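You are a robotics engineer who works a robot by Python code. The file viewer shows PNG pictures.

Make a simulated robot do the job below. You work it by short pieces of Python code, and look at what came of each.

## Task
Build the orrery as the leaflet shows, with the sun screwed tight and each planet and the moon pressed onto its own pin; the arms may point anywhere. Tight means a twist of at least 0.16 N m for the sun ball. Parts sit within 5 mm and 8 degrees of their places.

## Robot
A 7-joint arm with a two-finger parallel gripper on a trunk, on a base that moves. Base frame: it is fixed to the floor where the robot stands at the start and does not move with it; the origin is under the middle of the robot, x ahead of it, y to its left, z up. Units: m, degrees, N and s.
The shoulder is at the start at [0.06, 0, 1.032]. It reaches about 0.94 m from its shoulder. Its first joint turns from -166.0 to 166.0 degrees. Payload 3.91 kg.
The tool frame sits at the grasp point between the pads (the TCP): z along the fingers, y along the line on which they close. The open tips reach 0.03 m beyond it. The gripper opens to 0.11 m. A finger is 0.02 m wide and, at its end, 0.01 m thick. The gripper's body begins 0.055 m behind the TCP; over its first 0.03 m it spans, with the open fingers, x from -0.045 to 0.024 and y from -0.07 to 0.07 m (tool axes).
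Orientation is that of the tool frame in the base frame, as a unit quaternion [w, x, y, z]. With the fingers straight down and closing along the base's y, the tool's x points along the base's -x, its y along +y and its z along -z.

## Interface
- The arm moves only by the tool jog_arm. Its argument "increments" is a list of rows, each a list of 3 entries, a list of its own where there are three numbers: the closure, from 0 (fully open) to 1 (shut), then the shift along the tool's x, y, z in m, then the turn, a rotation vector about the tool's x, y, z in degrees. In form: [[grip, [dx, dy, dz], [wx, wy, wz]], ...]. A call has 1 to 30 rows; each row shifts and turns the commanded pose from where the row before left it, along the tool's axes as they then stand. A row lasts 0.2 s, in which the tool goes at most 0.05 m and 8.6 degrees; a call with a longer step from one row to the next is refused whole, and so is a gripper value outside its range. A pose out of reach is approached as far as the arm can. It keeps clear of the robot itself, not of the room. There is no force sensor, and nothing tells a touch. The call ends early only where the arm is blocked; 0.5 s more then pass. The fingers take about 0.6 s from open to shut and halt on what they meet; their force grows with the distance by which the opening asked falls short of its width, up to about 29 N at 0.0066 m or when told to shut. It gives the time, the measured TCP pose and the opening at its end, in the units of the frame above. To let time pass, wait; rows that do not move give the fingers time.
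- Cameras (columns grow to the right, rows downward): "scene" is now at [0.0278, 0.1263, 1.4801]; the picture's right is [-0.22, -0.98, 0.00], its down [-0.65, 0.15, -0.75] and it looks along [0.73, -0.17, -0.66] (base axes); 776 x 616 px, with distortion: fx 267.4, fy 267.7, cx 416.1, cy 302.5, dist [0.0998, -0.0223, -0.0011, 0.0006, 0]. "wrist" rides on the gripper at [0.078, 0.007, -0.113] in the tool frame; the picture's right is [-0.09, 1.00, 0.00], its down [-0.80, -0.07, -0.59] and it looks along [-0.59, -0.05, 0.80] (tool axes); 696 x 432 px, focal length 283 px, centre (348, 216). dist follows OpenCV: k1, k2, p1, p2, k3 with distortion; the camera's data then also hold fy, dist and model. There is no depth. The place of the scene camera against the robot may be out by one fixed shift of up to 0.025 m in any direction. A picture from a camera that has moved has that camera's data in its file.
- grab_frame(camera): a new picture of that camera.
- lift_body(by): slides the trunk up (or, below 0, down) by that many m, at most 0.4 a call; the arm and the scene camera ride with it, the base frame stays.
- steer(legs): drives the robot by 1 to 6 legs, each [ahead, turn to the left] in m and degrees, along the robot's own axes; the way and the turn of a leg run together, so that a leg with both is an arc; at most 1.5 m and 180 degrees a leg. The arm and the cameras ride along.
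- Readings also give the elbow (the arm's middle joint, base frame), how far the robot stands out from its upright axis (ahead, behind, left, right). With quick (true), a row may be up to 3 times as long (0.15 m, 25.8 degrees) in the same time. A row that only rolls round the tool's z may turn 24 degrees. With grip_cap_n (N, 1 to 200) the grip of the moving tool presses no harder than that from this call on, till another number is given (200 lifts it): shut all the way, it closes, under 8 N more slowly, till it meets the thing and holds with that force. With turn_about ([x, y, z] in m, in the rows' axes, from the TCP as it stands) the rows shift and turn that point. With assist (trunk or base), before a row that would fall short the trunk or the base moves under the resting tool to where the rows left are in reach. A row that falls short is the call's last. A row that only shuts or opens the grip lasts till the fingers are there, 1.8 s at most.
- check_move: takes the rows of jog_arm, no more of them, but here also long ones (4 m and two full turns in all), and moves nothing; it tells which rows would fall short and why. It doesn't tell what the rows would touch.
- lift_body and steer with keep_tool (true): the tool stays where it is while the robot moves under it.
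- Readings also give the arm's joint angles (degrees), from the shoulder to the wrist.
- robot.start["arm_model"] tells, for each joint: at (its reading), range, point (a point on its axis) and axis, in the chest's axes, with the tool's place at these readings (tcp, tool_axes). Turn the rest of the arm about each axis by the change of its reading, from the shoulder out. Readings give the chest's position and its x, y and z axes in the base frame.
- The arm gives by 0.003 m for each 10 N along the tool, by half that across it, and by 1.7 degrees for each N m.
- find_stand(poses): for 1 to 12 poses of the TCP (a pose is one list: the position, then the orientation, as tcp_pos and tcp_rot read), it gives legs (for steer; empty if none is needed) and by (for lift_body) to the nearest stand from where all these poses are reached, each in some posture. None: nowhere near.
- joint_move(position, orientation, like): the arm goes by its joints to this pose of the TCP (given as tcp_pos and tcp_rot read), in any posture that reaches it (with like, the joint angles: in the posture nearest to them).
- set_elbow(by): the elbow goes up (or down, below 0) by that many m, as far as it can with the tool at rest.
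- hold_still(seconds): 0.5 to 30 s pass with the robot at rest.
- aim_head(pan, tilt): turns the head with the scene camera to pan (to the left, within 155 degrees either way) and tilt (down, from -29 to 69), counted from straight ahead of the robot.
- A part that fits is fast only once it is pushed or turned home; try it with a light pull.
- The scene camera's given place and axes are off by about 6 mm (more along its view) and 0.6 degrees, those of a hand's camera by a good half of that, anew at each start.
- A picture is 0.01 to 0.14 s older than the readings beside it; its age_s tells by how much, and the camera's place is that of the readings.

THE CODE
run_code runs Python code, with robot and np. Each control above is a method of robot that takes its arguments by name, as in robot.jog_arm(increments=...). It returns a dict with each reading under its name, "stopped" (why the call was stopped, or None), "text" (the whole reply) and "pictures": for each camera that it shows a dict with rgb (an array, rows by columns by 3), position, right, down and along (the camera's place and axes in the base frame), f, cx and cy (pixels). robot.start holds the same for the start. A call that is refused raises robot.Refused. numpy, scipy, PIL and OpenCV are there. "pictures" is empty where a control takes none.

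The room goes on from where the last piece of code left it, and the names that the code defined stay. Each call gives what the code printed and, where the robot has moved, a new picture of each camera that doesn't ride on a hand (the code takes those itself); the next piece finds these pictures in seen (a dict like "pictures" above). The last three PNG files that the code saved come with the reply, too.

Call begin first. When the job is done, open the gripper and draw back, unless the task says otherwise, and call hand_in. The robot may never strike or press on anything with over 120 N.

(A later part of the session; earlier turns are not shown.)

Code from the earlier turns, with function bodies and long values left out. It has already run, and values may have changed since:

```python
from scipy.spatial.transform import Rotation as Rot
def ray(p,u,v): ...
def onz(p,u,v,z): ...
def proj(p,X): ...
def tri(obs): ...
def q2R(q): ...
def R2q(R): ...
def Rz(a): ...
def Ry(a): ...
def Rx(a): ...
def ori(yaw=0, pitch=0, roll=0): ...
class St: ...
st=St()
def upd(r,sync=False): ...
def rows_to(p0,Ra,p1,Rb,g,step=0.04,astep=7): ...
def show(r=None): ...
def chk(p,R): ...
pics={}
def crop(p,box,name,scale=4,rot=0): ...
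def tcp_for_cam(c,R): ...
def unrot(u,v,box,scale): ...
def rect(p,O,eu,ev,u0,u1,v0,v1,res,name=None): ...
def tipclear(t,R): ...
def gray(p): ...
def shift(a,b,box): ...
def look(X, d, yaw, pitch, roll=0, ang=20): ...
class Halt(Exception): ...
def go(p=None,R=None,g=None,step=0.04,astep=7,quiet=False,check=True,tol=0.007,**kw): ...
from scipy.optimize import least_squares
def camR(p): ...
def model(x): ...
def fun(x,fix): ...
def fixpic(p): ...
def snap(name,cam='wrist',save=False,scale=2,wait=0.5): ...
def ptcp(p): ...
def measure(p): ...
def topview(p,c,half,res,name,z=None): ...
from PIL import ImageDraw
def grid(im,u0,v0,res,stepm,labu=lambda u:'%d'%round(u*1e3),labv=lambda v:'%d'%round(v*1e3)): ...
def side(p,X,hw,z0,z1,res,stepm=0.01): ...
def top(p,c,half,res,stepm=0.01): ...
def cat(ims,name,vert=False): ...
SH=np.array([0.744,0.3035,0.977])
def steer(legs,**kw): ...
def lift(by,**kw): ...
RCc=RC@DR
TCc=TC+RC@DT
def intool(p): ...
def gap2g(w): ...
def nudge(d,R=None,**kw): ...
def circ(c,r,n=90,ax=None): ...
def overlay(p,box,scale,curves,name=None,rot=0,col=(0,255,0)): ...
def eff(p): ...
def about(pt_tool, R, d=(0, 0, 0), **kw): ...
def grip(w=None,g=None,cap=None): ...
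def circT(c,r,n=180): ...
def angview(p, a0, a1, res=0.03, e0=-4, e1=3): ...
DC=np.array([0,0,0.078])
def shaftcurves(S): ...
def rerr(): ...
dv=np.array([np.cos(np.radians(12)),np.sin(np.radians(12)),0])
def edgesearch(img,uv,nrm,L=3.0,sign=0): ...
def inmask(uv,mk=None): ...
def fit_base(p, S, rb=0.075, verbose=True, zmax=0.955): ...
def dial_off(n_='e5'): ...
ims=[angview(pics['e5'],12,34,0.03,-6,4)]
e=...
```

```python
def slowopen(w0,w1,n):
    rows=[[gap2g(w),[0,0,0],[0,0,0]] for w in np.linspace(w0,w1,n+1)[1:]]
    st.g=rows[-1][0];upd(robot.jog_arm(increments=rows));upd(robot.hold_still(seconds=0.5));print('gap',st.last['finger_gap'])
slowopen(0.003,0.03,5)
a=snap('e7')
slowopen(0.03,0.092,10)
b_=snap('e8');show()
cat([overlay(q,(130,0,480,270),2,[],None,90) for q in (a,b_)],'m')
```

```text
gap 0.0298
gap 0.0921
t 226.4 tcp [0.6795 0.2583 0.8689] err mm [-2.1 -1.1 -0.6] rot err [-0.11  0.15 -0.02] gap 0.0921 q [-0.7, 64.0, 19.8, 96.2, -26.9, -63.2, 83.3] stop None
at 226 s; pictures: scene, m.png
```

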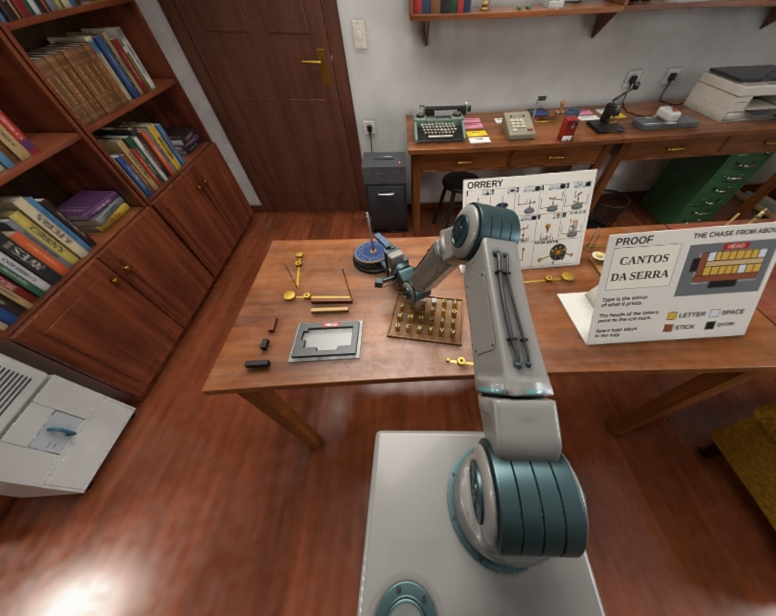

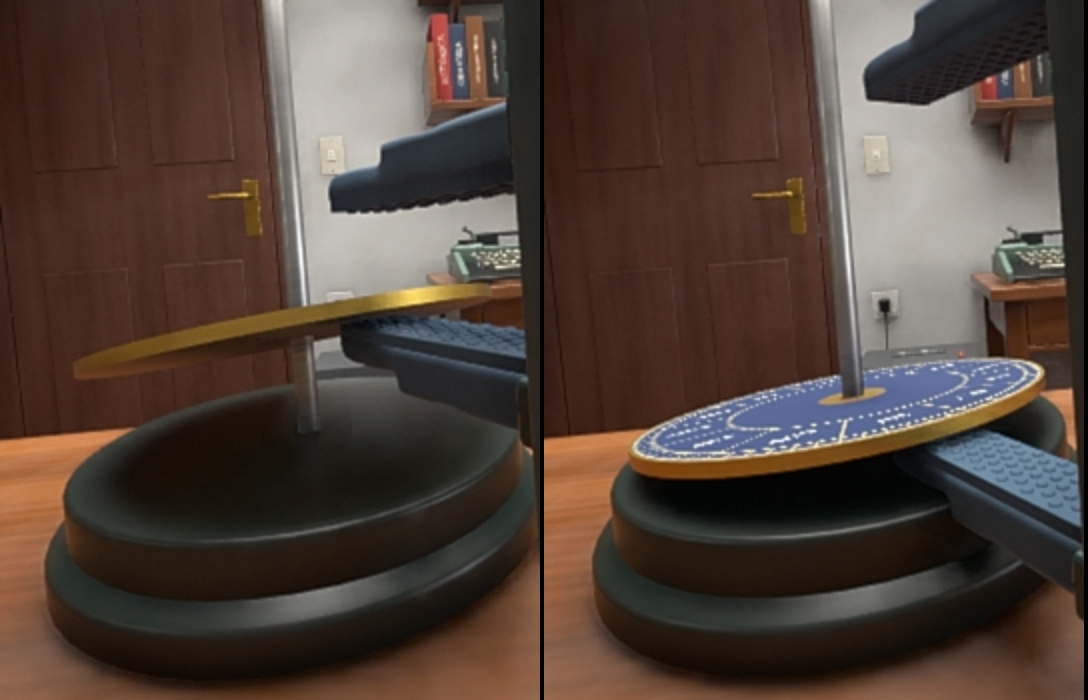

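```python
nudge(st.R@[0,0,-0.03],step=0.004)
a=snap('e9')
nudge([0,0,0.16],step=0.03)
go([0.60,0.24,1.08],ori(20,45)@Rz(45),g=0,quiet=True)
go([0.62,0.27,1.08],ori(10,10),quiet=True)
t,R=look([SH[0],SH[1],0.814],0.34,10,15,ang=12);print(t)
go(t,R)
p=snap('dialref',save=True)
overlay(a,(130,0,480,270),2,[],'m',90)
```

```text
[0.6963 0.2871 1.028 ]
t 236.5 tcp [0.6957 0.2857 1.0267] err mm [-0.6 -1.4 -1.3] rot err [-0.07  0.23  0.06] gap 0.1104 q [-13.1, 58.9, 33.6, 37.6, -34.3, 75.1, 23.8] stop None
at 237 s; pictures: scene, dialref.png, m.png
```

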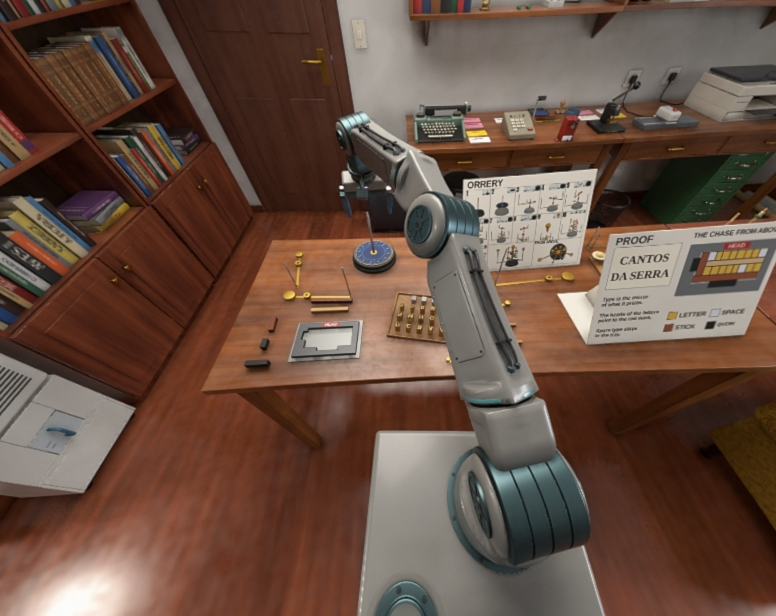

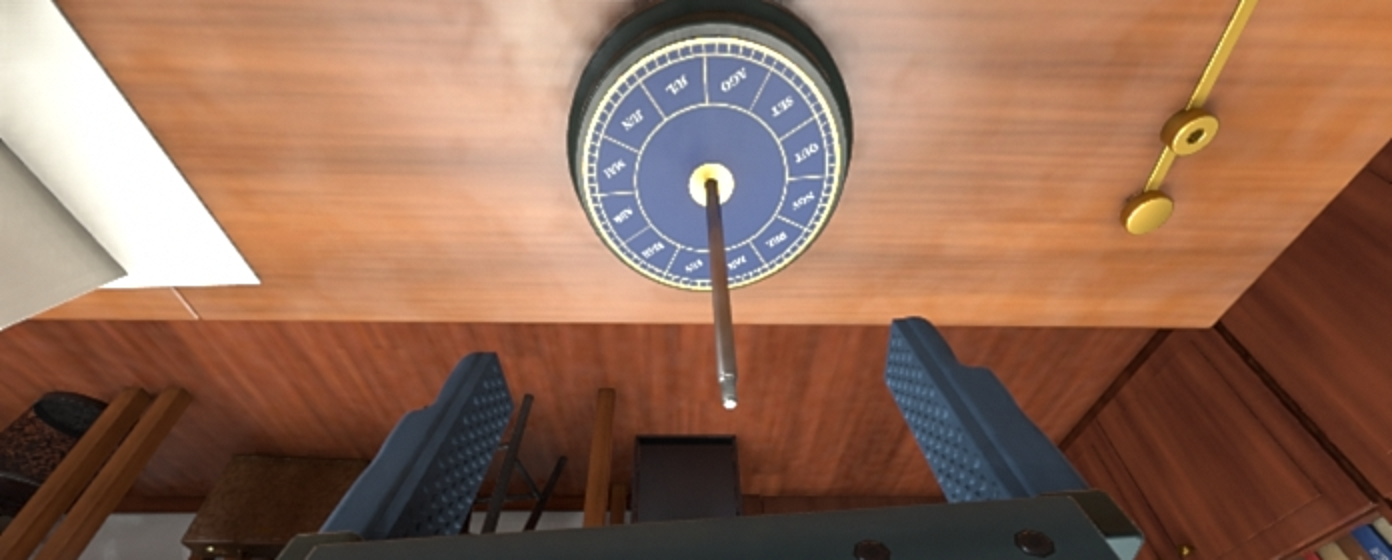

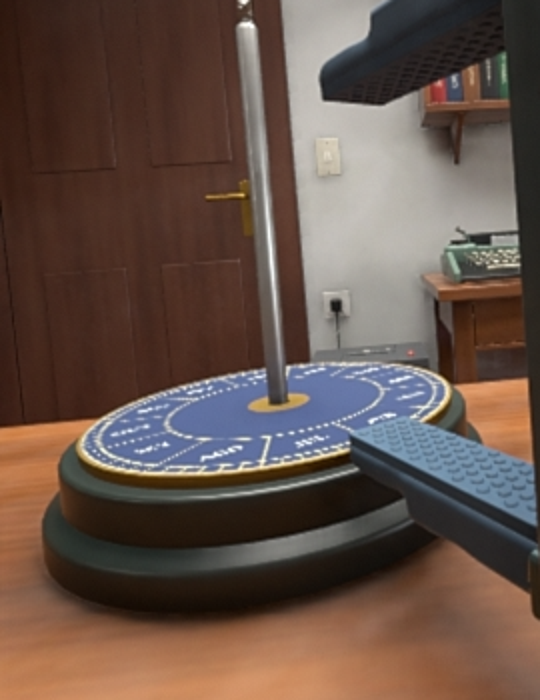

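```python
SH=np.array([0.7427,0.3028,0.977])
def base(): 
    b_=st.last['robot x, y, heading'];return np.array(b_[:2]),b_[2]
def wrap(a): return (a+180)%360-180
def drive_to(x,y,h,back=None):
    for it in range(1):
        c,h0=base();d=np.array([x,y])-c;L=np.linalg.norm(d)
        if L>0.015:
            a=np.degrees(np.arctan2(d[1],d[0]))
            if back is None: back=abs(wrap(a+45))>90 if L>0.2 else abs(wrap(a-h0))>90
            if back: a=wrap(a+180);L=-L
            if abs(wrap(a-h0))>0.5: steer([[0,wrap(a-h0)]])
            steer([[L,0]])
    c,h0=base()
    if abs(wrap(h-h0))>1: steer([[0,wrap(h-h0)]])
def home(z=1.25,R=None,r=0.48):
    c,h=base();go([c[0]+r*np.cos(np.radians(h)),c[1]+r*np.sin(np.radians(h)),z],R if R is not None else ori(h,0),astep=8)
nudge([-0.05,0,0.08])
home(1.15)
lift(0.125)
upd(robot.set_elbow(by=0.1));print(st.last['joint angles'])
steer([[0.16,0]])
drive_to(0.13,-0.47,-20)
upd(robot.aim_head(pan=10,tilt=50));print(st.last['text'])
```

```text
t 240.2 tcp [0.4296 0.0054 1.1499] err mm [-0.4 -0.5 -0.1] rot err [ 0.23 -0.11  0.17] gap 0.1104 q [36.0, 5.8, 39.2, 100.2, -3.6, 75.2, 3.7] stop None
trunk [-0.602, 0.008] tcp [0.4292 0.0043 1.2743]
[37.7, 6.1, 41.2, 100.1, -4.1, 75.3, 4.2]
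base [0.1129, 0.0025, 0.3] tcp [0.5891 0.0048 1.2735]
base [0.1136, 0.0035, -87.2] tcp [ 0.1365 -0.4744  1.2739]
base [0.1352, -0.4784, -87.1] tcp [ 0.1616 -0.9565  1.2744]
base [0.1359, -0.4757, -20.8] tcp [ 0.5836 -0.6449  1.2737]
time_s: 258.3
tcp_pos: [0.5836, -0.6447, 1.2737]
tcp_rot: [0.0, 0.177, 0.984, 0.001]
finger_gap: 0.1104
joint angles: [37.5, 6.2, 41.1, 100.1, -4.2, 75.2, 4.3]
elbow: [0.2486, -0.5441, 1.5313]
trunk travel left (down, up): [-0.602, 0.008]
robot x, y, heading: [0.1359, -0.4757, -20.7]
stands out: [0.523, 0.257, 0.258, 0.258]
chest position: [0.1352, -0.4788, 1.1558]
chest axes: [[0.9358, -0.3525, 0.0], [0.3525, 0.9358, -0.0001], [0.0001, 0.0001, 1.0]]
head pan, tilt: [10.0, 50.0]
at 258 s; pictures: scene
```

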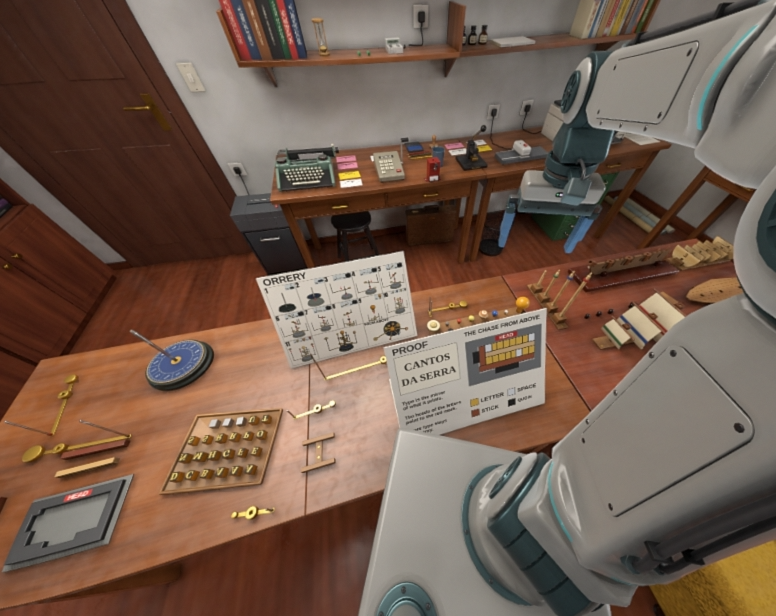

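```python
go([0.69,-0.60,1.13],ori(-20,-5))
a=snap('tr1',save=True)
go([0.69,-0.75,1.13],ori(-20,-5))
a=snap('tr2',save=True)
go([0.70,-0.58,1.13],ori(-90,-5))
a=snap('tr3',save=True)
```

```text
t 259.9 tcp [ 0.6891 -0.6005  1.1313] err mm [-0.9 -0.5  1.3] rot err [-0.16  0.15 -0.05] gap 0.1104 q [18.0, 31.3, 37.7, 93.5, -18.9, 67.2, 24.1] stop None
t 261.8 tcp [ 0.6877 -0.751   1.1307] err mm [-2.3 -1.   0.7] rot err [-0.16  0.15 -0.05] gap 0.1104 q [27.7, 37.9, 34.4, 81.7, -21.5, 72.2, 8.9] stop None
t 264.7 tcp [ 0.6979 -0.5796  1.1297] err mm [-2.1  0.4 -0.3] rot err [-0.3   0.   -0.08] gap 0.1104 q [7.9, 27.2, 23.7, 95.8, -6.7, 59.7, 86.5] stop None
at 265 s; pictures: scene, tr1.png, tr2.png, tr3.png
```

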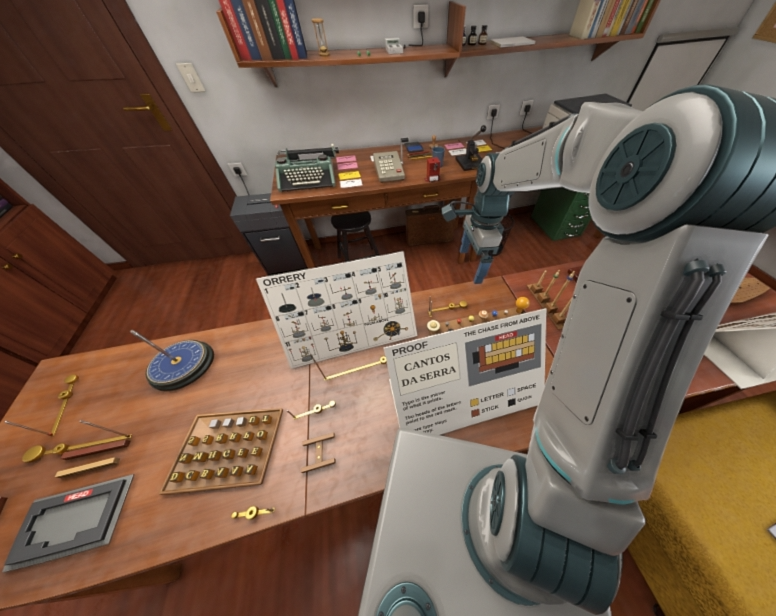

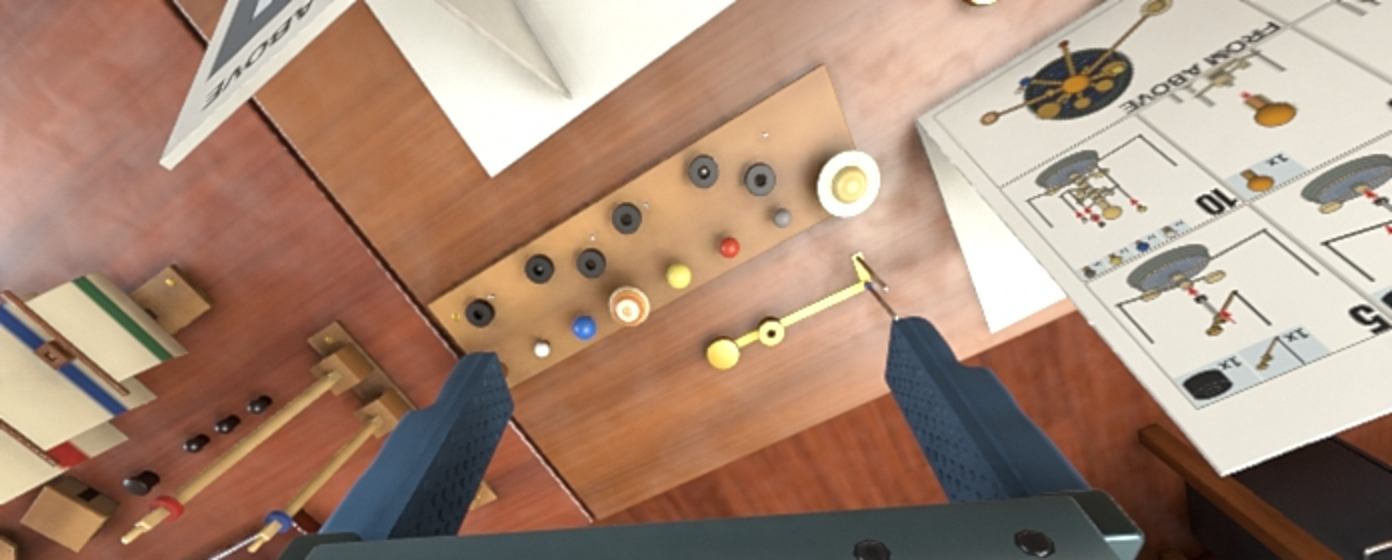

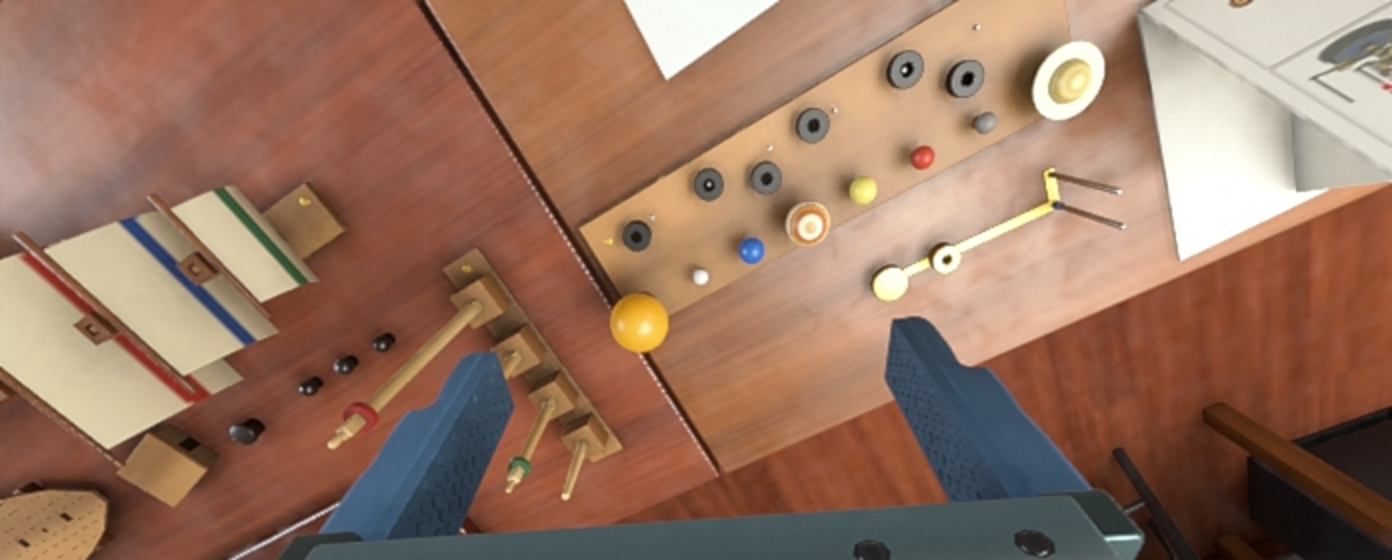

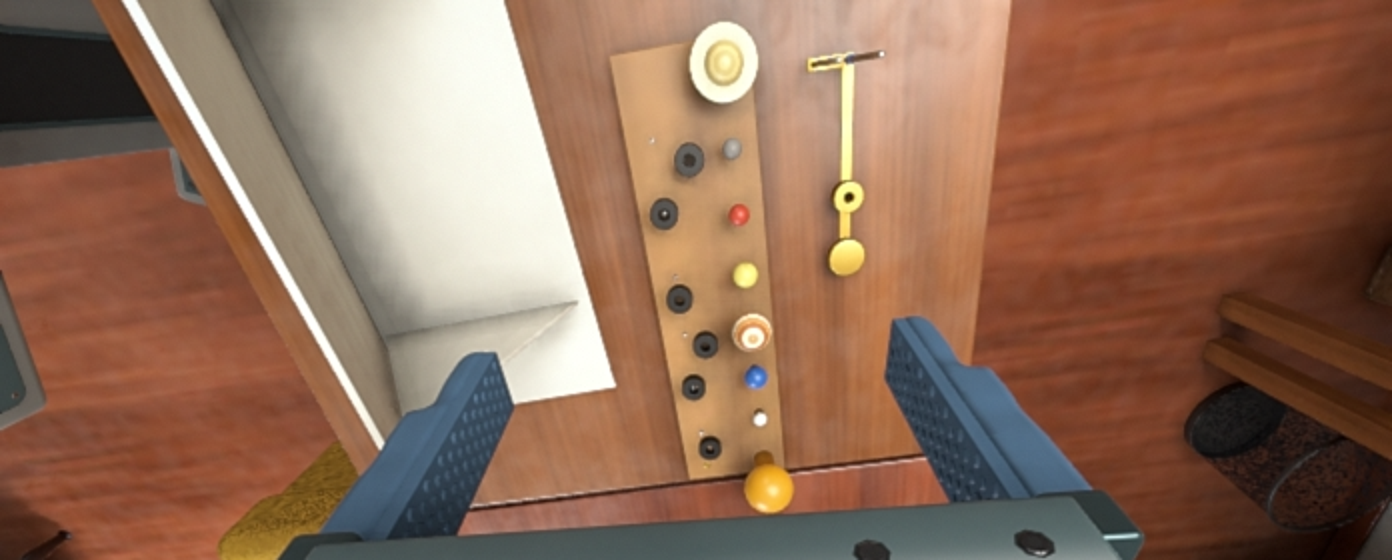

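```python
T1,T2,T3=[eff(pics[n]) for n in ('tr1','tr2','tr3')]
items=dict(sp1=[(760,178),(966,78),(689,159)],sp2=[(703,171),(906,69),(664,213)],sp3=[(626,217),(813,125),(679,298)],sp4=[(591,263),(766,177),(705,344)],sp5=[(539,268),(708,184),(693,387)],sp6=[(479,313),(636,235),(710,448)],
 saturn=[(849,184),(1071,80),(724,61)],mercury=[(782,217),(985,122),(731,148)],mars=[(730,247),(922,157),(739,214)],venus=[(679,276),(863,190),(745,274)],jupiter=[(629,306),(808,224),(752,333)],earth=[(584,328),(751,250),(756,377)],moon=[(542,349),(701,277),(760,419)],sun=[None,(639,322),(769,489)],
 hubE=[(771,331),(946,259),(848,197)],cwE=[(723,353),(890,284),(846,257)],pinE=[(896,318),(1123,226),(882,54)],pinM=[(885,290),(1120,191),(848,58)],peg=[(765,134),(977,27),(652,140)])
POS={}
for n,l in items.items():
    X,e=tri([(q,uv[0]/2-.25,uv[1]/2-.25) for q,uv in zip((T1,T2,T3),l) if uv]);POS[n]=X;print(n,X,np.round(np.array(e)*1e3,1))
print('card R',tri([(T1,163/2,163/2),(seen['scene'],546.5,309.5)]),onz(T1,163/2,163/2,1.045),onz(T1,233/2,0,1.045),onz(T3,128/2,0,1.045),onz(T3,380/2,445/2,1.045))
print('card foot',onz(T1,492/2,177/2,0.783),onz(T3,614/2,386/2,0.783),onz(T3,503/2,0,0.783))
print('masts',onz(T2,335/2,440/2,0.98),onz(T2,480/2,300/2,0.81))
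```

```text
sp1 [ 0.6958 -0.5537  0.7993] [0.4 0.4 0.8]
sp2 [ 0.6736 -0.5894  0.7994] [0.2 0.5 0.5]
sp3 [ 0.6783 -0.6566  0.7981] [0.4 0.2 0.3]
sp4 [ 0.6965 -0.6989  0.7978] [0.3 0.5 0.3]
sp5 [ 0.6826 -0.7397  0.7967] [0.3 0.2 0.3]
sp6 [ 0.6928 -0.8057  0.7978] [0.3 0.8 0.6]
saturn [ 0.724  -0.4973  0.8142] [0.3 0.8 0.7]
mercury [ 0.7267 -0.5489  0.805 ] [0.3 0.4 0.3]
mars [ 0.7302 -0.5935  0.8052] [0.7 0.6 0.6]
venus [ 0.7329 -0.6384  0.8083] [0.6 0.6 0.2]
jupiter [ 0.7356 -0.6834  0.8189] [0.5 0.3 0.7]
earth [ 0.7384 -0.7287  0.8087] [0.5 0.8 0.5]
moon [ 0.741  -0.7724  0.8061] [0.7 0.1 0.7]
sun [ 0.7438 -0.8258  0.8418] [0.9 0.9]
hubE [ 0.8135 -0.5903  0.7939] [1.  0.1 0.9]
cwE [ 0.8148 -0.6358  0.7931] [0.7 0.2 0.6]
pinE [ 0.8109 -0.5027  0.868 ] [0.4 0.7 0.8]
pinM [ 0.7898 -0.5028  0.8657] [1.2 2.5 3.1]
peg [ 0.6707 -0.5396  0.7946] [0.4 0.3 0.4]
card R (array([ 0.5712, -0.7308,  1.0558]), [0.002357485619651655, 0.002357485619652331]) [ 0.568  -0.7428  1.045 ] [ 0.5462 -0.6857  1.045 ] [ 0.5416 -0.4735  1.045 ] [ 0.5566 -0.6307  1.045 ]
card foot [ 0.611  -0.7384  0.783 ] [ 0.6095 -0.7402  0.783 ] [ 0.5823 -0.4503  0.783 ]
masts [ 0.6924 -0.981   0.98  ] [ 0.6823 -0.941   0.81  ]
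at 265 s; pictures: none, as the robot has not moved
```

```python
go([0.69,-0.60,1.15],ori(0,0),astep=8,quiet=True)
go([0.69,-0.60,1.15],ori(93,0),astep=8,quiet=True)
go([0.69,-0.62,1.10],ori(93,-30),quiet=True)
go([0.69,-0.62,0.90],ori(93,-30));print(st.last['elbow'])
a=snap('tr4',save=True)
go([0.695,-0.74,0.90],ori(93,-30));print(st.last['elbow'])
a=snap('tr5',save=True)
```

```text
t 273.9 tcp [ 0.6898 -0.6213  0.8993] err mm [-0.2 -1.3 -0.7] rot err [-0.18  0.06 -0.25] gap 0.1104 q [9.0, 56.6, 36.4, 105.8, -82.1, 60.1, -33.3] stop None
[0.4926, -0.6455, 1.3433]
t 275.7 tcp [ 0.6933 -0.7397  0.9011] err mm [-1.7  0.3  1.1] rot err [-0.08  0.01 -0.15] gap 0.1104 q [18.9, 56.4, 33.0, 101.2, -84.0, 54.0, -45.6] stop None
[0.4624, -0.6992, 1.3409]
at 276 s; pictures: scene, tr4.png, tr5.png
```

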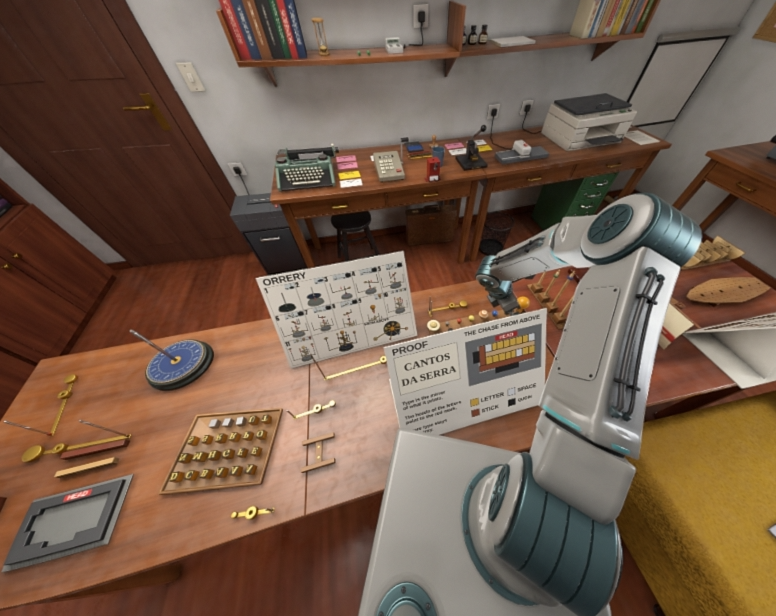

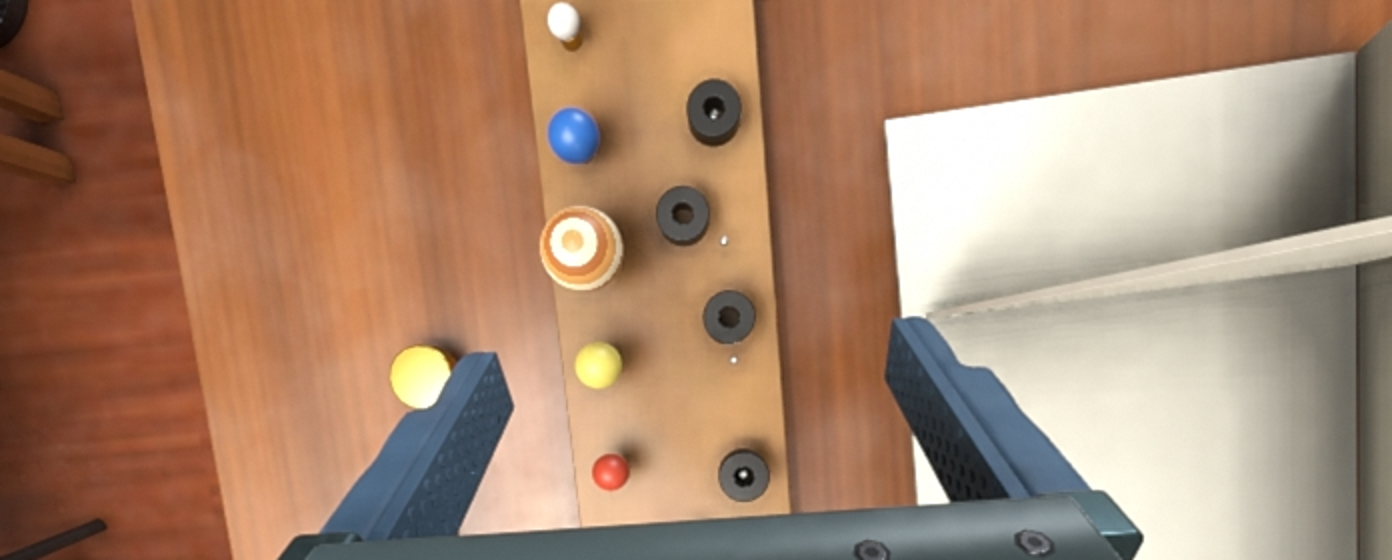

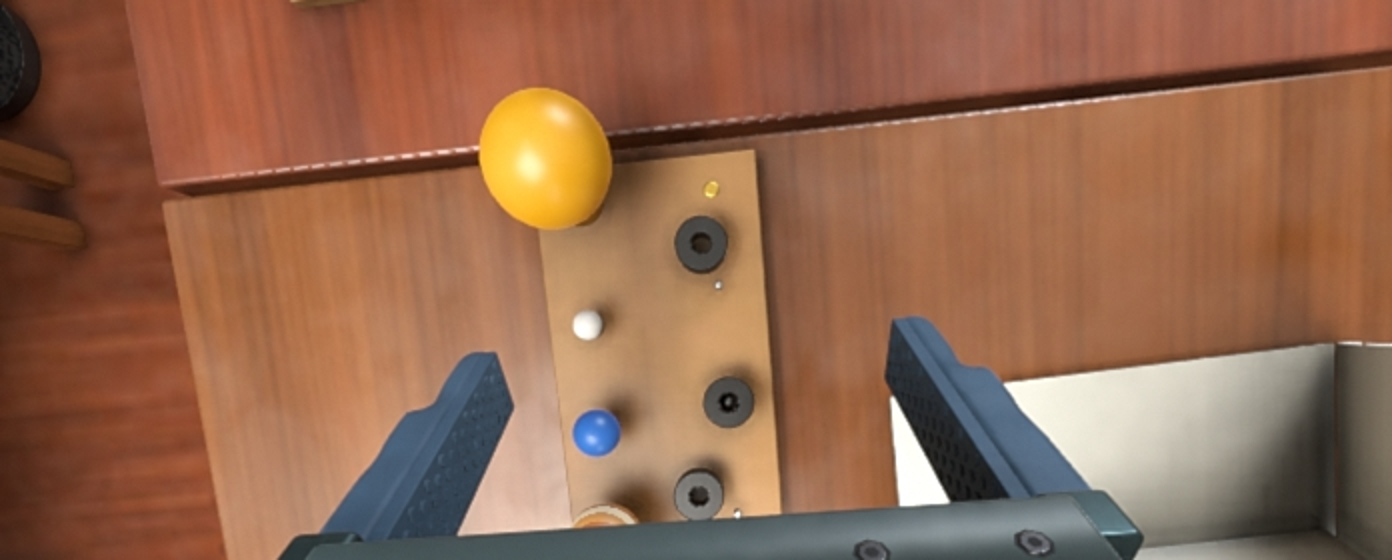

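```python
T4,T5=eff(pics['tr4']),eff(pics['tr5'])
h=lambda u,v:(u/2-.25,v/2-.25)
print('tray corner',tri([(T5,*h(753,150)),(T2,*h(580,228)),(T3,*h(689,480)),(T1,*h(427,304))]))
print('tray corner',tri([(T3,*h(611,55)),(T1,*h(822,66))]))
print('sp5',tri([(T5,*h(728,401)),(T4,*h(714,108)),(T2,*h(708,184)),(T3,*h(693,387))]))
print('sp4',tri([(T5,*h(698,496)),(T4,*h(683,213)),(T2,*h(766,177)),(T1,*h(591,263))]))
print('peg4',tri([(T5,*h(738,514)),(T4,*h(724,240)),(T2,*h(770,148)),(T1,*h(593,238))]))
cat([top(T4,[0.69,-0.66,0.798],0.055,0.00015),side(T4,POS['sp5'],0.02,0.77,0.83,0.00015,0.005),side(eff(pics['w1']),POS['sp1'],0.02,0.77,0.83,0.00015,0.005)],'m')
```

```text
tray corner (array([ 0.6693, -0.8431,  0.7948]), [0.0006046463771498507, 6.847962501120981e-05, 0.001095155145834519, 0.0012940718449564166])
tray corner (array([ 0.6491, -0.4869,  0.7854]), [0.0005605540723089646, 0.0005605540723090084])
sp5 (array([ 0.6825, -0.7395,  0.7982]), [0.0004017053243446534, 0.0004147082434627214, 0.00036855761270846094, 0.0003585412121531457])
sp4 (array([ 0.6963, -0.6986,  0.7999]), [0.0007020126088021069, 0.0003281790267338306, 0.0006998436166103227, 0.0003224929149309951])
peg4 (array([ 0.6799, -0.6886,  0.795 ]), [0.0003886987672178703, 0.0004462600423672265, 0.0004988700093931182, 0.001170449334400904])
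at 276 s; pictures: m.png
```

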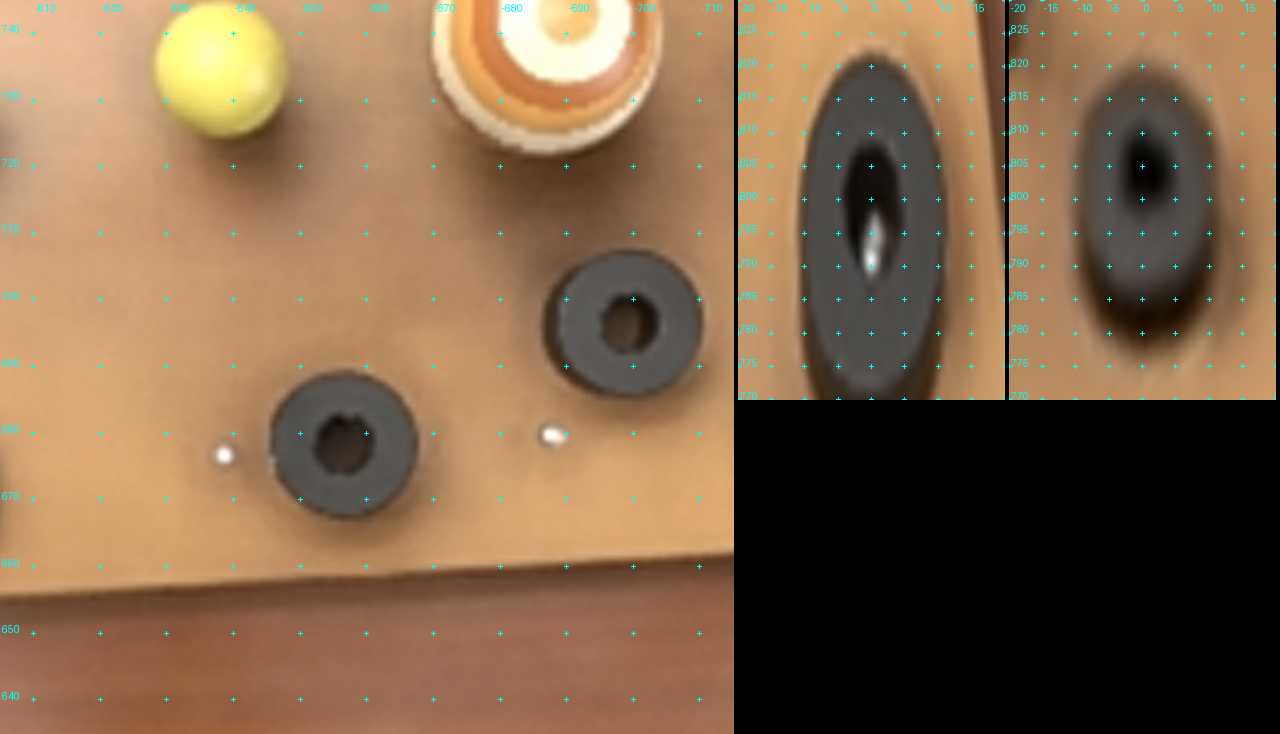

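```python
go([0.69,-0.60,1.0],ori(93,-15),quiet=True)
go([0.69,-0.56,1.12],ori(60,0),quiet=True)
go([0.68,-0.52,1.12],ori(-72,0),astep=8,quiet=True)
R=ori(-72,40);t=tcp_for_cam([0.635,-0.42,0.90],R);print(t)
go(t+[0,0,0.12],R,quiet=True);print(st.last['elbow'],st.mp-0.205*st.mR[:,2])
go(t,R);print(st.last['elbow'],st.mp-0.205*st.mR[:,2])
p=eff(snap('tr6'));crop(p,(150,0,550,200),'m',3.5,180)
cat([side(p,POS[n],0.02,0.775,0.84,0.00015,0.005) for n in ('sp2','sp3','mercury','mars','venus')],'m2')
```

```text
[ 0.6684 -0.5483  0.8636]
[0.4447, -0.4651, 1.4429] [ 0.6254 -0.422   1.1407]
t 285.8 tcp [ 0.6671 -0.5491  0.8661] err mm [-1.3 -0.8  2.5] rot err [-0.38  0.04 -0.11] gap 0.1104 q [-31.7, 53.2, -1.2, 113.8, -81.8, 39.4, 159.5] stop None
[0.5135, -0.4369, 1.3542] [ 0.6267 -0.4227  1.0223]
at 286 s; pictures: scene, m.png, m2.png
```

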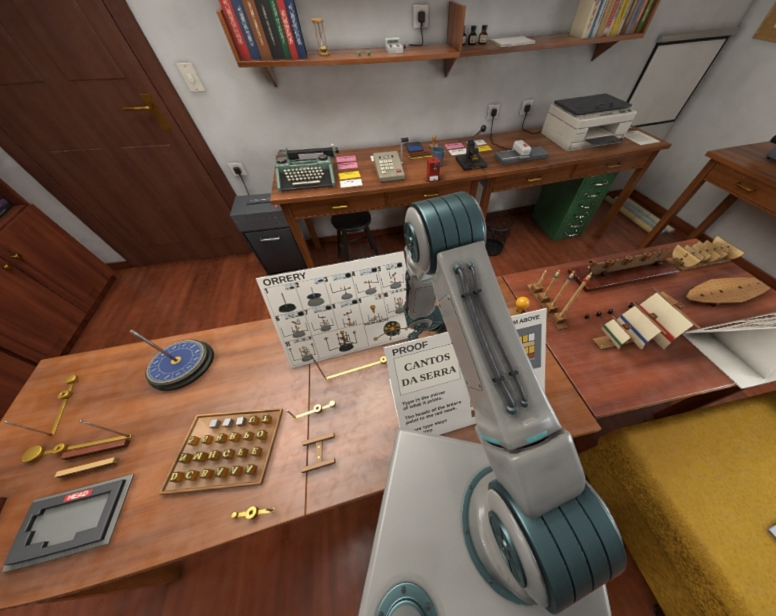

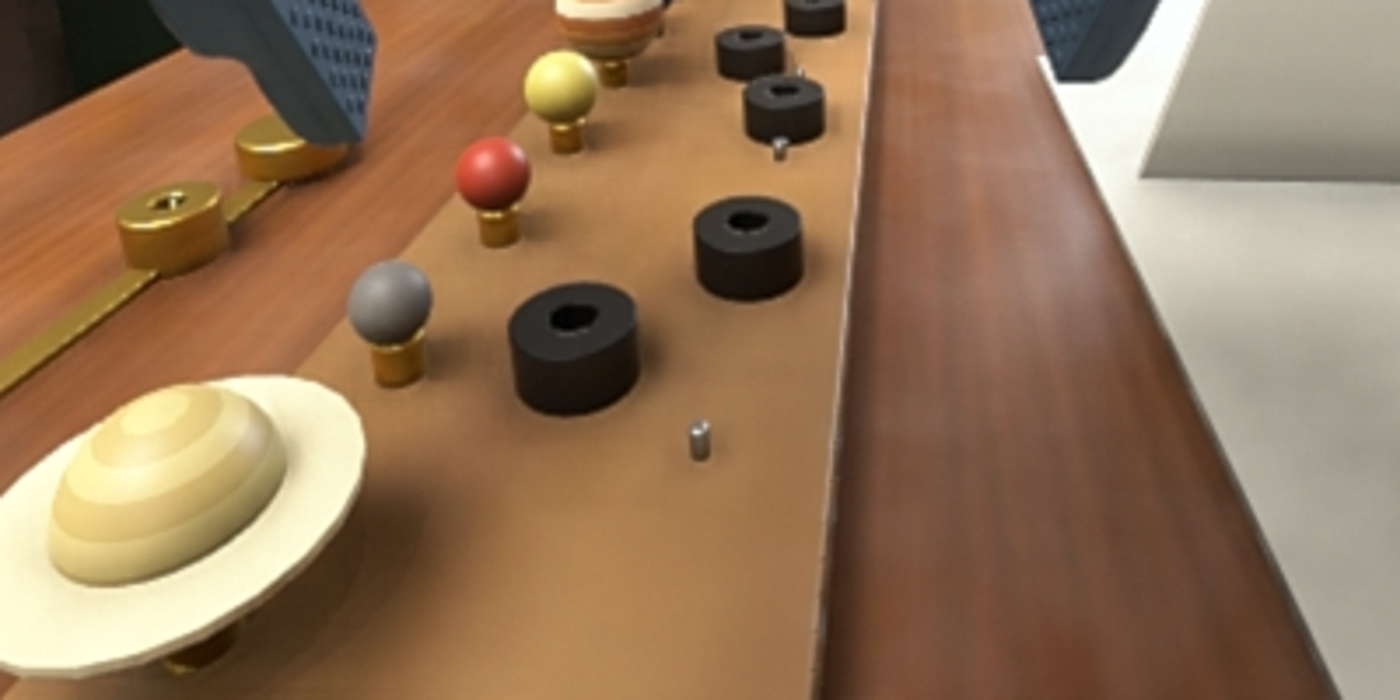

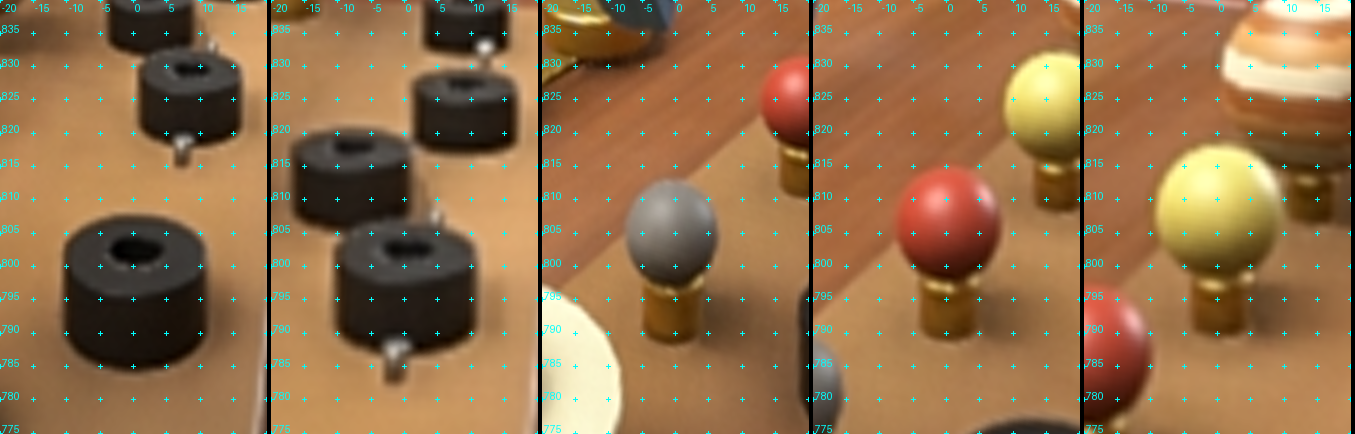

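```python
st.b=np.zeros(3);st.bw=0.0
def obs_bias(m):
    st.bw+=1;st.b=st.b+(m-st.p-st.b)/st.bw
def mv(p,R=None,learn=True,**kw):
    p=np.array(p,float);R=st.R if R is None else R
    d=np.linalg.norm(p-st.b-st.p)+0.2*Rot.from_matrix(R.T@st.R).magnitude()
    r=go(p-st.b,R,quiet=True,**kw)
    st.bw=1/(1/max(st.bw,1e-3)+min(d/0.025,3)**2*0.6+0.02)
    if learn: obs_bias(st.mp)
    return r
def here(): return st.p+st.b
def shot(name,learn=True):
    p=snap(name);Rt=camR(p)@RCc.T;t=p['position']-Rt@TCc
    if learn: obs_bias(t)
    q=eff(p)
    if learn:
        q['tcp']=here();q['position']=q['tcp']+q['tR']@TCc
    pics[name]=q;return q
def fit_rings(p,c,rings,L=3.0,verbose=False,chan='gray',arc=None):
    # rings: (radius, height offset, sign of the outward brightness step); solves x,y of the centre
    img=p['rgb'].astype(np.float32)
    if chan=='gray': img=img.mean(2)
    elif chan=='rb': img=img[...,0]-img[...,2]
    elif chan=='r': img=img[...,0]
    a=np.linspace(0,2*np.pi,48,endpoint=False) if arc is None else np.radians(arc)
    dirs=np.c_[np.cos(a),np.sin(a),0*a];c=np.array(c,float);n_=len(a)
    P3=np.vstack([c+[0,0,dz]+r*dirs for r,dz,_ in rings]);D3=np.tile(dirs,(len(rings),1));idx=np.repeat(np.arange(len(rings)),n_)
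    z=np.zeros(2+len(rings))
    pts=lambda z:P3+np.r_[z[:2],0]*1e-3+D3*z[2:][idx,None]*1e-3
    for it in range(3):
        Q=pts(z);uv=proj(p,Q);tg=proj(p,Q+1e-4*np.cross([0,0,1],D3))-uv;n=np.c_[tg[:,1],-tg[:,0]];n/=np.linalg.norm(n,axis=1,keepdims=True)
        n*=np.sign(((proj(p,Q+1e-4*D3)-uv)*n).sum(1))[:,None]
        o=np.zeros(len(uv));w=o.copy()
        for k,(_,_,sg) in enumerate(rings):
            m=idx==k;o[m],w[m]=edgesearch(img,uv[m],n[m],L if it==0 else 1.5,sg)
        ok=inmask(uv)&(w>3);tgt=uv+o[:,None]*n
        so=least_squares(lambda z:np.r_[((proj(p,pts(z)[ok])-tgt[ok])*n[ok]).sum(1),z[2:]*0.5],z,loss='cauchy',f_scale=0.3);z=so.x
    if verbose: print('fit d',np.round(z,2),'n',ok.sum(),'res',np.round(np.median(abs(so.fun)),2))
    return c+np.r_[z[:2],0]*1e-3
def mark(I,c,half,res,X,r,col=(0,255,0)):
    d=ImageDraw.Draw(I)
    for q in circ(X,r,25): 
        u=(c[1]+half-q[1])/res;v=(c[0]+half-q[0])/res;d.ellipse([u-1,v-1,u+1,v+1],fill=col)
    return I
UP=np.array([0.5,0,-0.8660254]);WW=np.array([0.8660254,0,0.5])
def seat_pt(clear=0.0015,w=0.010): return WW*w+UP*(-0.0292-clear)   # tool point on the part's axis at the surface it stands on
ZTR=0.7915;HS=0.011
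def locate_spacer(c,name='k'):
    p=shot(name);c=fit_rings(p,[c[0],c[1],ZTR+HS],[(0.011,0,1)],L=5,verbose=True,chan='r');return p,c
nudge([0,0,0.2]);go([0.68,-0.56,1.13],ori(-20,0),quiet=True);go([0.68,-0.59,1.13],ori(93,0),astep=8,quiet=True)
Rs=ori(93,-30);c=POS['sp2'].copy()
def tgt(c,z,R,tp): return np.array([c[0],c[1],z])-R@tp
mv(tgt(c,1.05,Rs,seat_pt()),Rs,g=gap2g(0.034))
mv(tgt(c,ZTR+0.04,Rs,seat_pt()))
p,c=locate_spacer(c);print(c,st.b)
mv(tgt(c,ZTR+0.018,Rs,seat_pt()))
p,c=locate_spacer(c);print(c,st.b,st.last['elbow'])
mark(top(p,c,0.04,0.0001),c,0.04,0.0001,c,0.011).save('m.png')
```

```text
fit d [-0.18  0.36 -0.05] n 48 res 0.12
[ 0.6734 -0.589   0.8025] [-0.0005 -0.0012  0.0009]
fit d [-0.25  0.01  0.01] n 48 res 0.09
[ 0.6731 -0.589   0.8025] [-0.0003 -0.0015  0.    ] [0.5254, -0.5997, 1.3126]
at 300 s; pictures: scene, m.png
```

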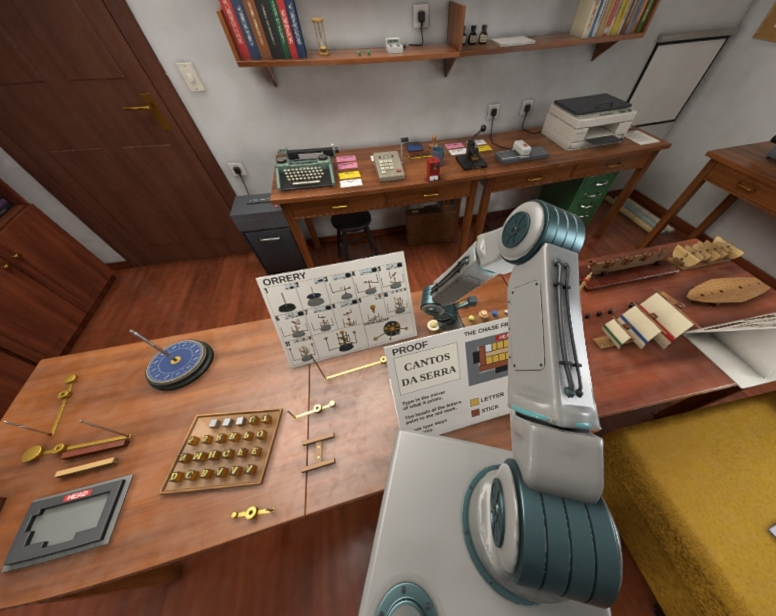

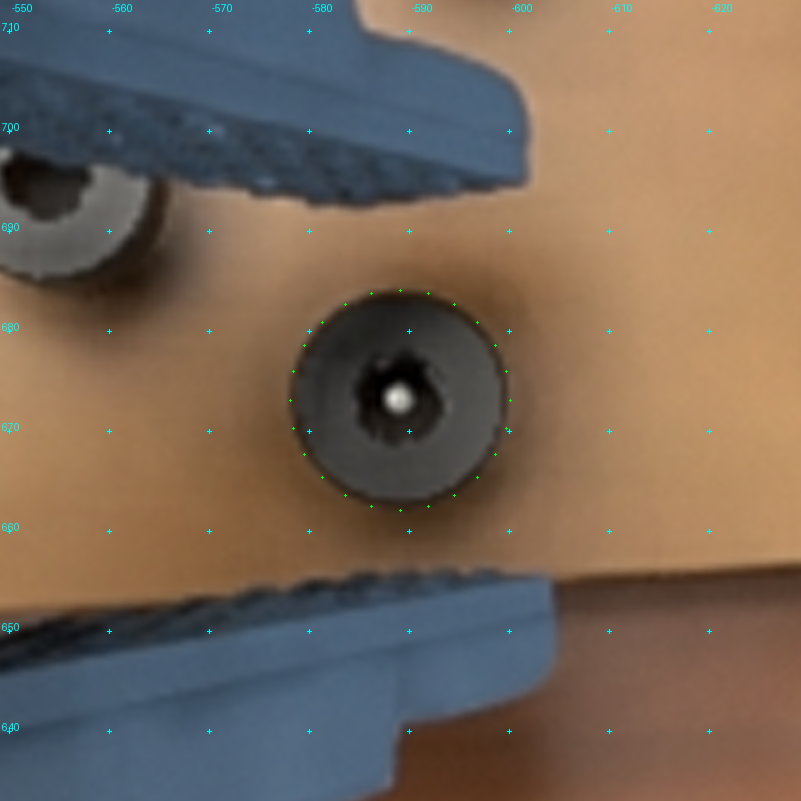

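```python
mv(tgt(c,ZTR+0.007,Rs,seat_pt()),step=0.006);p,c=locate_spacer(c)
mv(tgt(c,ZTR,Rs,seat_pt()),step=0.004);p0,c=locate_spacer(c,'k0');print(rerr())
grip(g=1,cap=20);p1,c1=locate_spacer(c,'k1')
mv(here()+[0,0,0.012],step=0.004);mv(here()+[0,0,0.03],step=0.02)
def held(name,Hh=HS,rings=None,tp=None,chan='r',arc=None):
    p=shot(name);tp=seat_pt()+UP*Hh if tp is None else tp
    X=fit_rings(p,p['tcp']+p['tR']@tp,rings or [(0.011,0,1)],L=4,verbose=True,chan=chan,arc=arc)
    t=p['tR'].T@(X-p['tcp']);print('held: w %.2f y %.2f'%(t@WW*1e3,t[1]*1e3));return p,X,t
p2,X,tp=held('k2');show()
cat([top(p0,c,0.022,0.0001),top(p1,c1,0.022,0.0001),mark(top(p2,X,0.022,0.0001),X,0.022,0.0001,X,0.011)],'m')
```

```text
fit d [ 0.89 -0.01  0.07] n 48 res 0.13
fit d [ 0.05 -0.28  0.24] n 48 res 0.17
[-0.0429  0.0754 -0.0308]
gap 0.0204
fit d [-1.21 -0.25  0.23] n 48 res 0.34
fit d [ 0.12  0.12 -0.2 ] n 48 res 0.12
held: w 9.89 y -0.13
t 306.6 tcp [ 0.6747 -0.5786  0.8633] err mm [ 1.1 -1.2 -0.3] rot err [-0.26  0.18 -0.11] gap 0.0204 q [-0.4, 57.5, 29.3, 107.7, -80.8, 55.3, -26.0] stop None
at 307 s; pictures: scene, m.png
```

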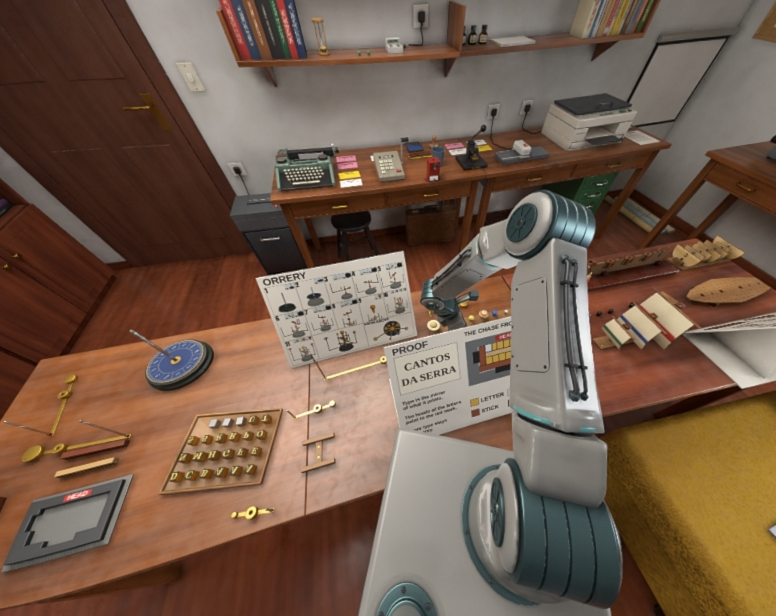

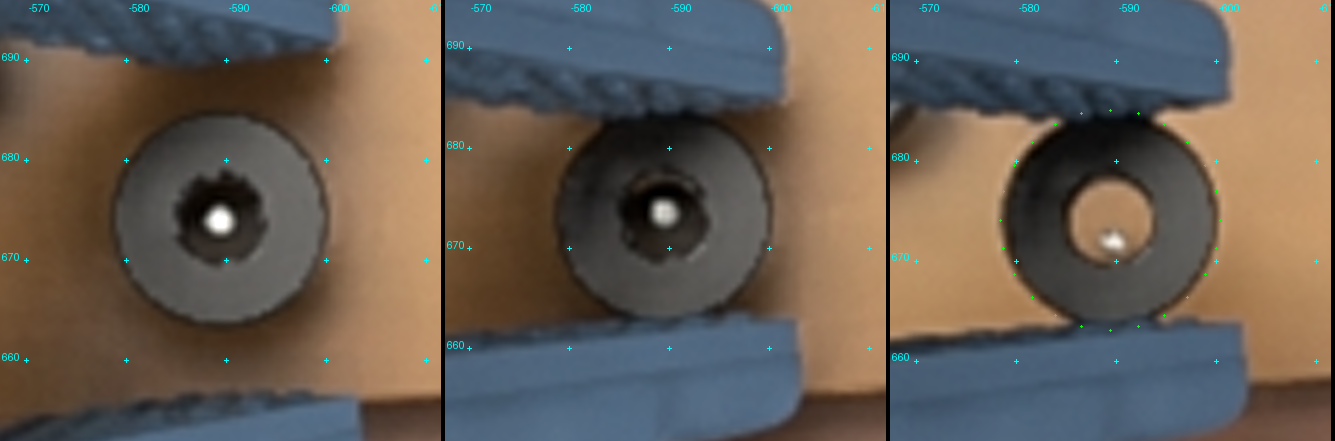

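```python
HOLE=0.0045
p2,Xb,tb=held('k2',rings=[(HOLE,0,-1)],tp=seat_pt())
def steer(legs,**kw):
    r=robot.steer(legs=legs,**kw);upd(r)
    if r['stopped']: print('STEER STOP',r['text']);upd(r,True);raise Halt('steer')
    upd(robot.hold_still(seconds=0.5),True);st.b=np.zeros(3);st.bw=0.3;return r
def relyaw():
    w=-(st.R@np.array([0,1,0]));return wrap(np.degrees(np.arctan2(w[1],w[0]))+90)
STA=(0.11,0.15,0);STB=(0.135,-0.475,-20)
def travel(S_):
    if st.mp[2]<1.15: go([st.p[0],st.p[1],1.16],quiet=True)
    c,h=base();go([c[0]+0.5*np.cos(np.radians(h)),c[1]+0.5*np.sin(np.radians(h)),1.2],quiet=True)
    drive_to(*S_);print('base',st.last['robot x, y, heading'],'gap',st.last['finger_gap'],'q',st.last['joint angles'])
travel(STA)
Rp=ori(110,-30)
mv(tgt(SH,1.10,Rp,tb),Rp)
mv(tgt(SH+Rp@WW*-0.02,SH[2]+0.008,Rp,tb),Rp,step=0.02)
p=shot('m1');print(st.last['joint angles'])
c=SH.copy();cat([mark(top(p,c,0.035,0.0001),c,0.035,0.0001,c,0.003),mark(top(p,[c[0],c[1],0.814],0.07,0.0002),c,0.07,0.0002,[c[0],c[1],0.814],0.0125)],'m')
```

```text
fit d [ 0.52  0.33 -0.16] n 48 res 0.08
held: w 9.70 y -0.53
base [0.11, 0.134, -0.5] gap 0.0204 q [27.8, 11.4, 46.6, 113.3, -43.7, 63.6, -73.8]
[-7.5, 53.4, 36.7, 81.3, -60.8, 75.2, -47.6]
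at 326 s; pictures: scene, m.png
```

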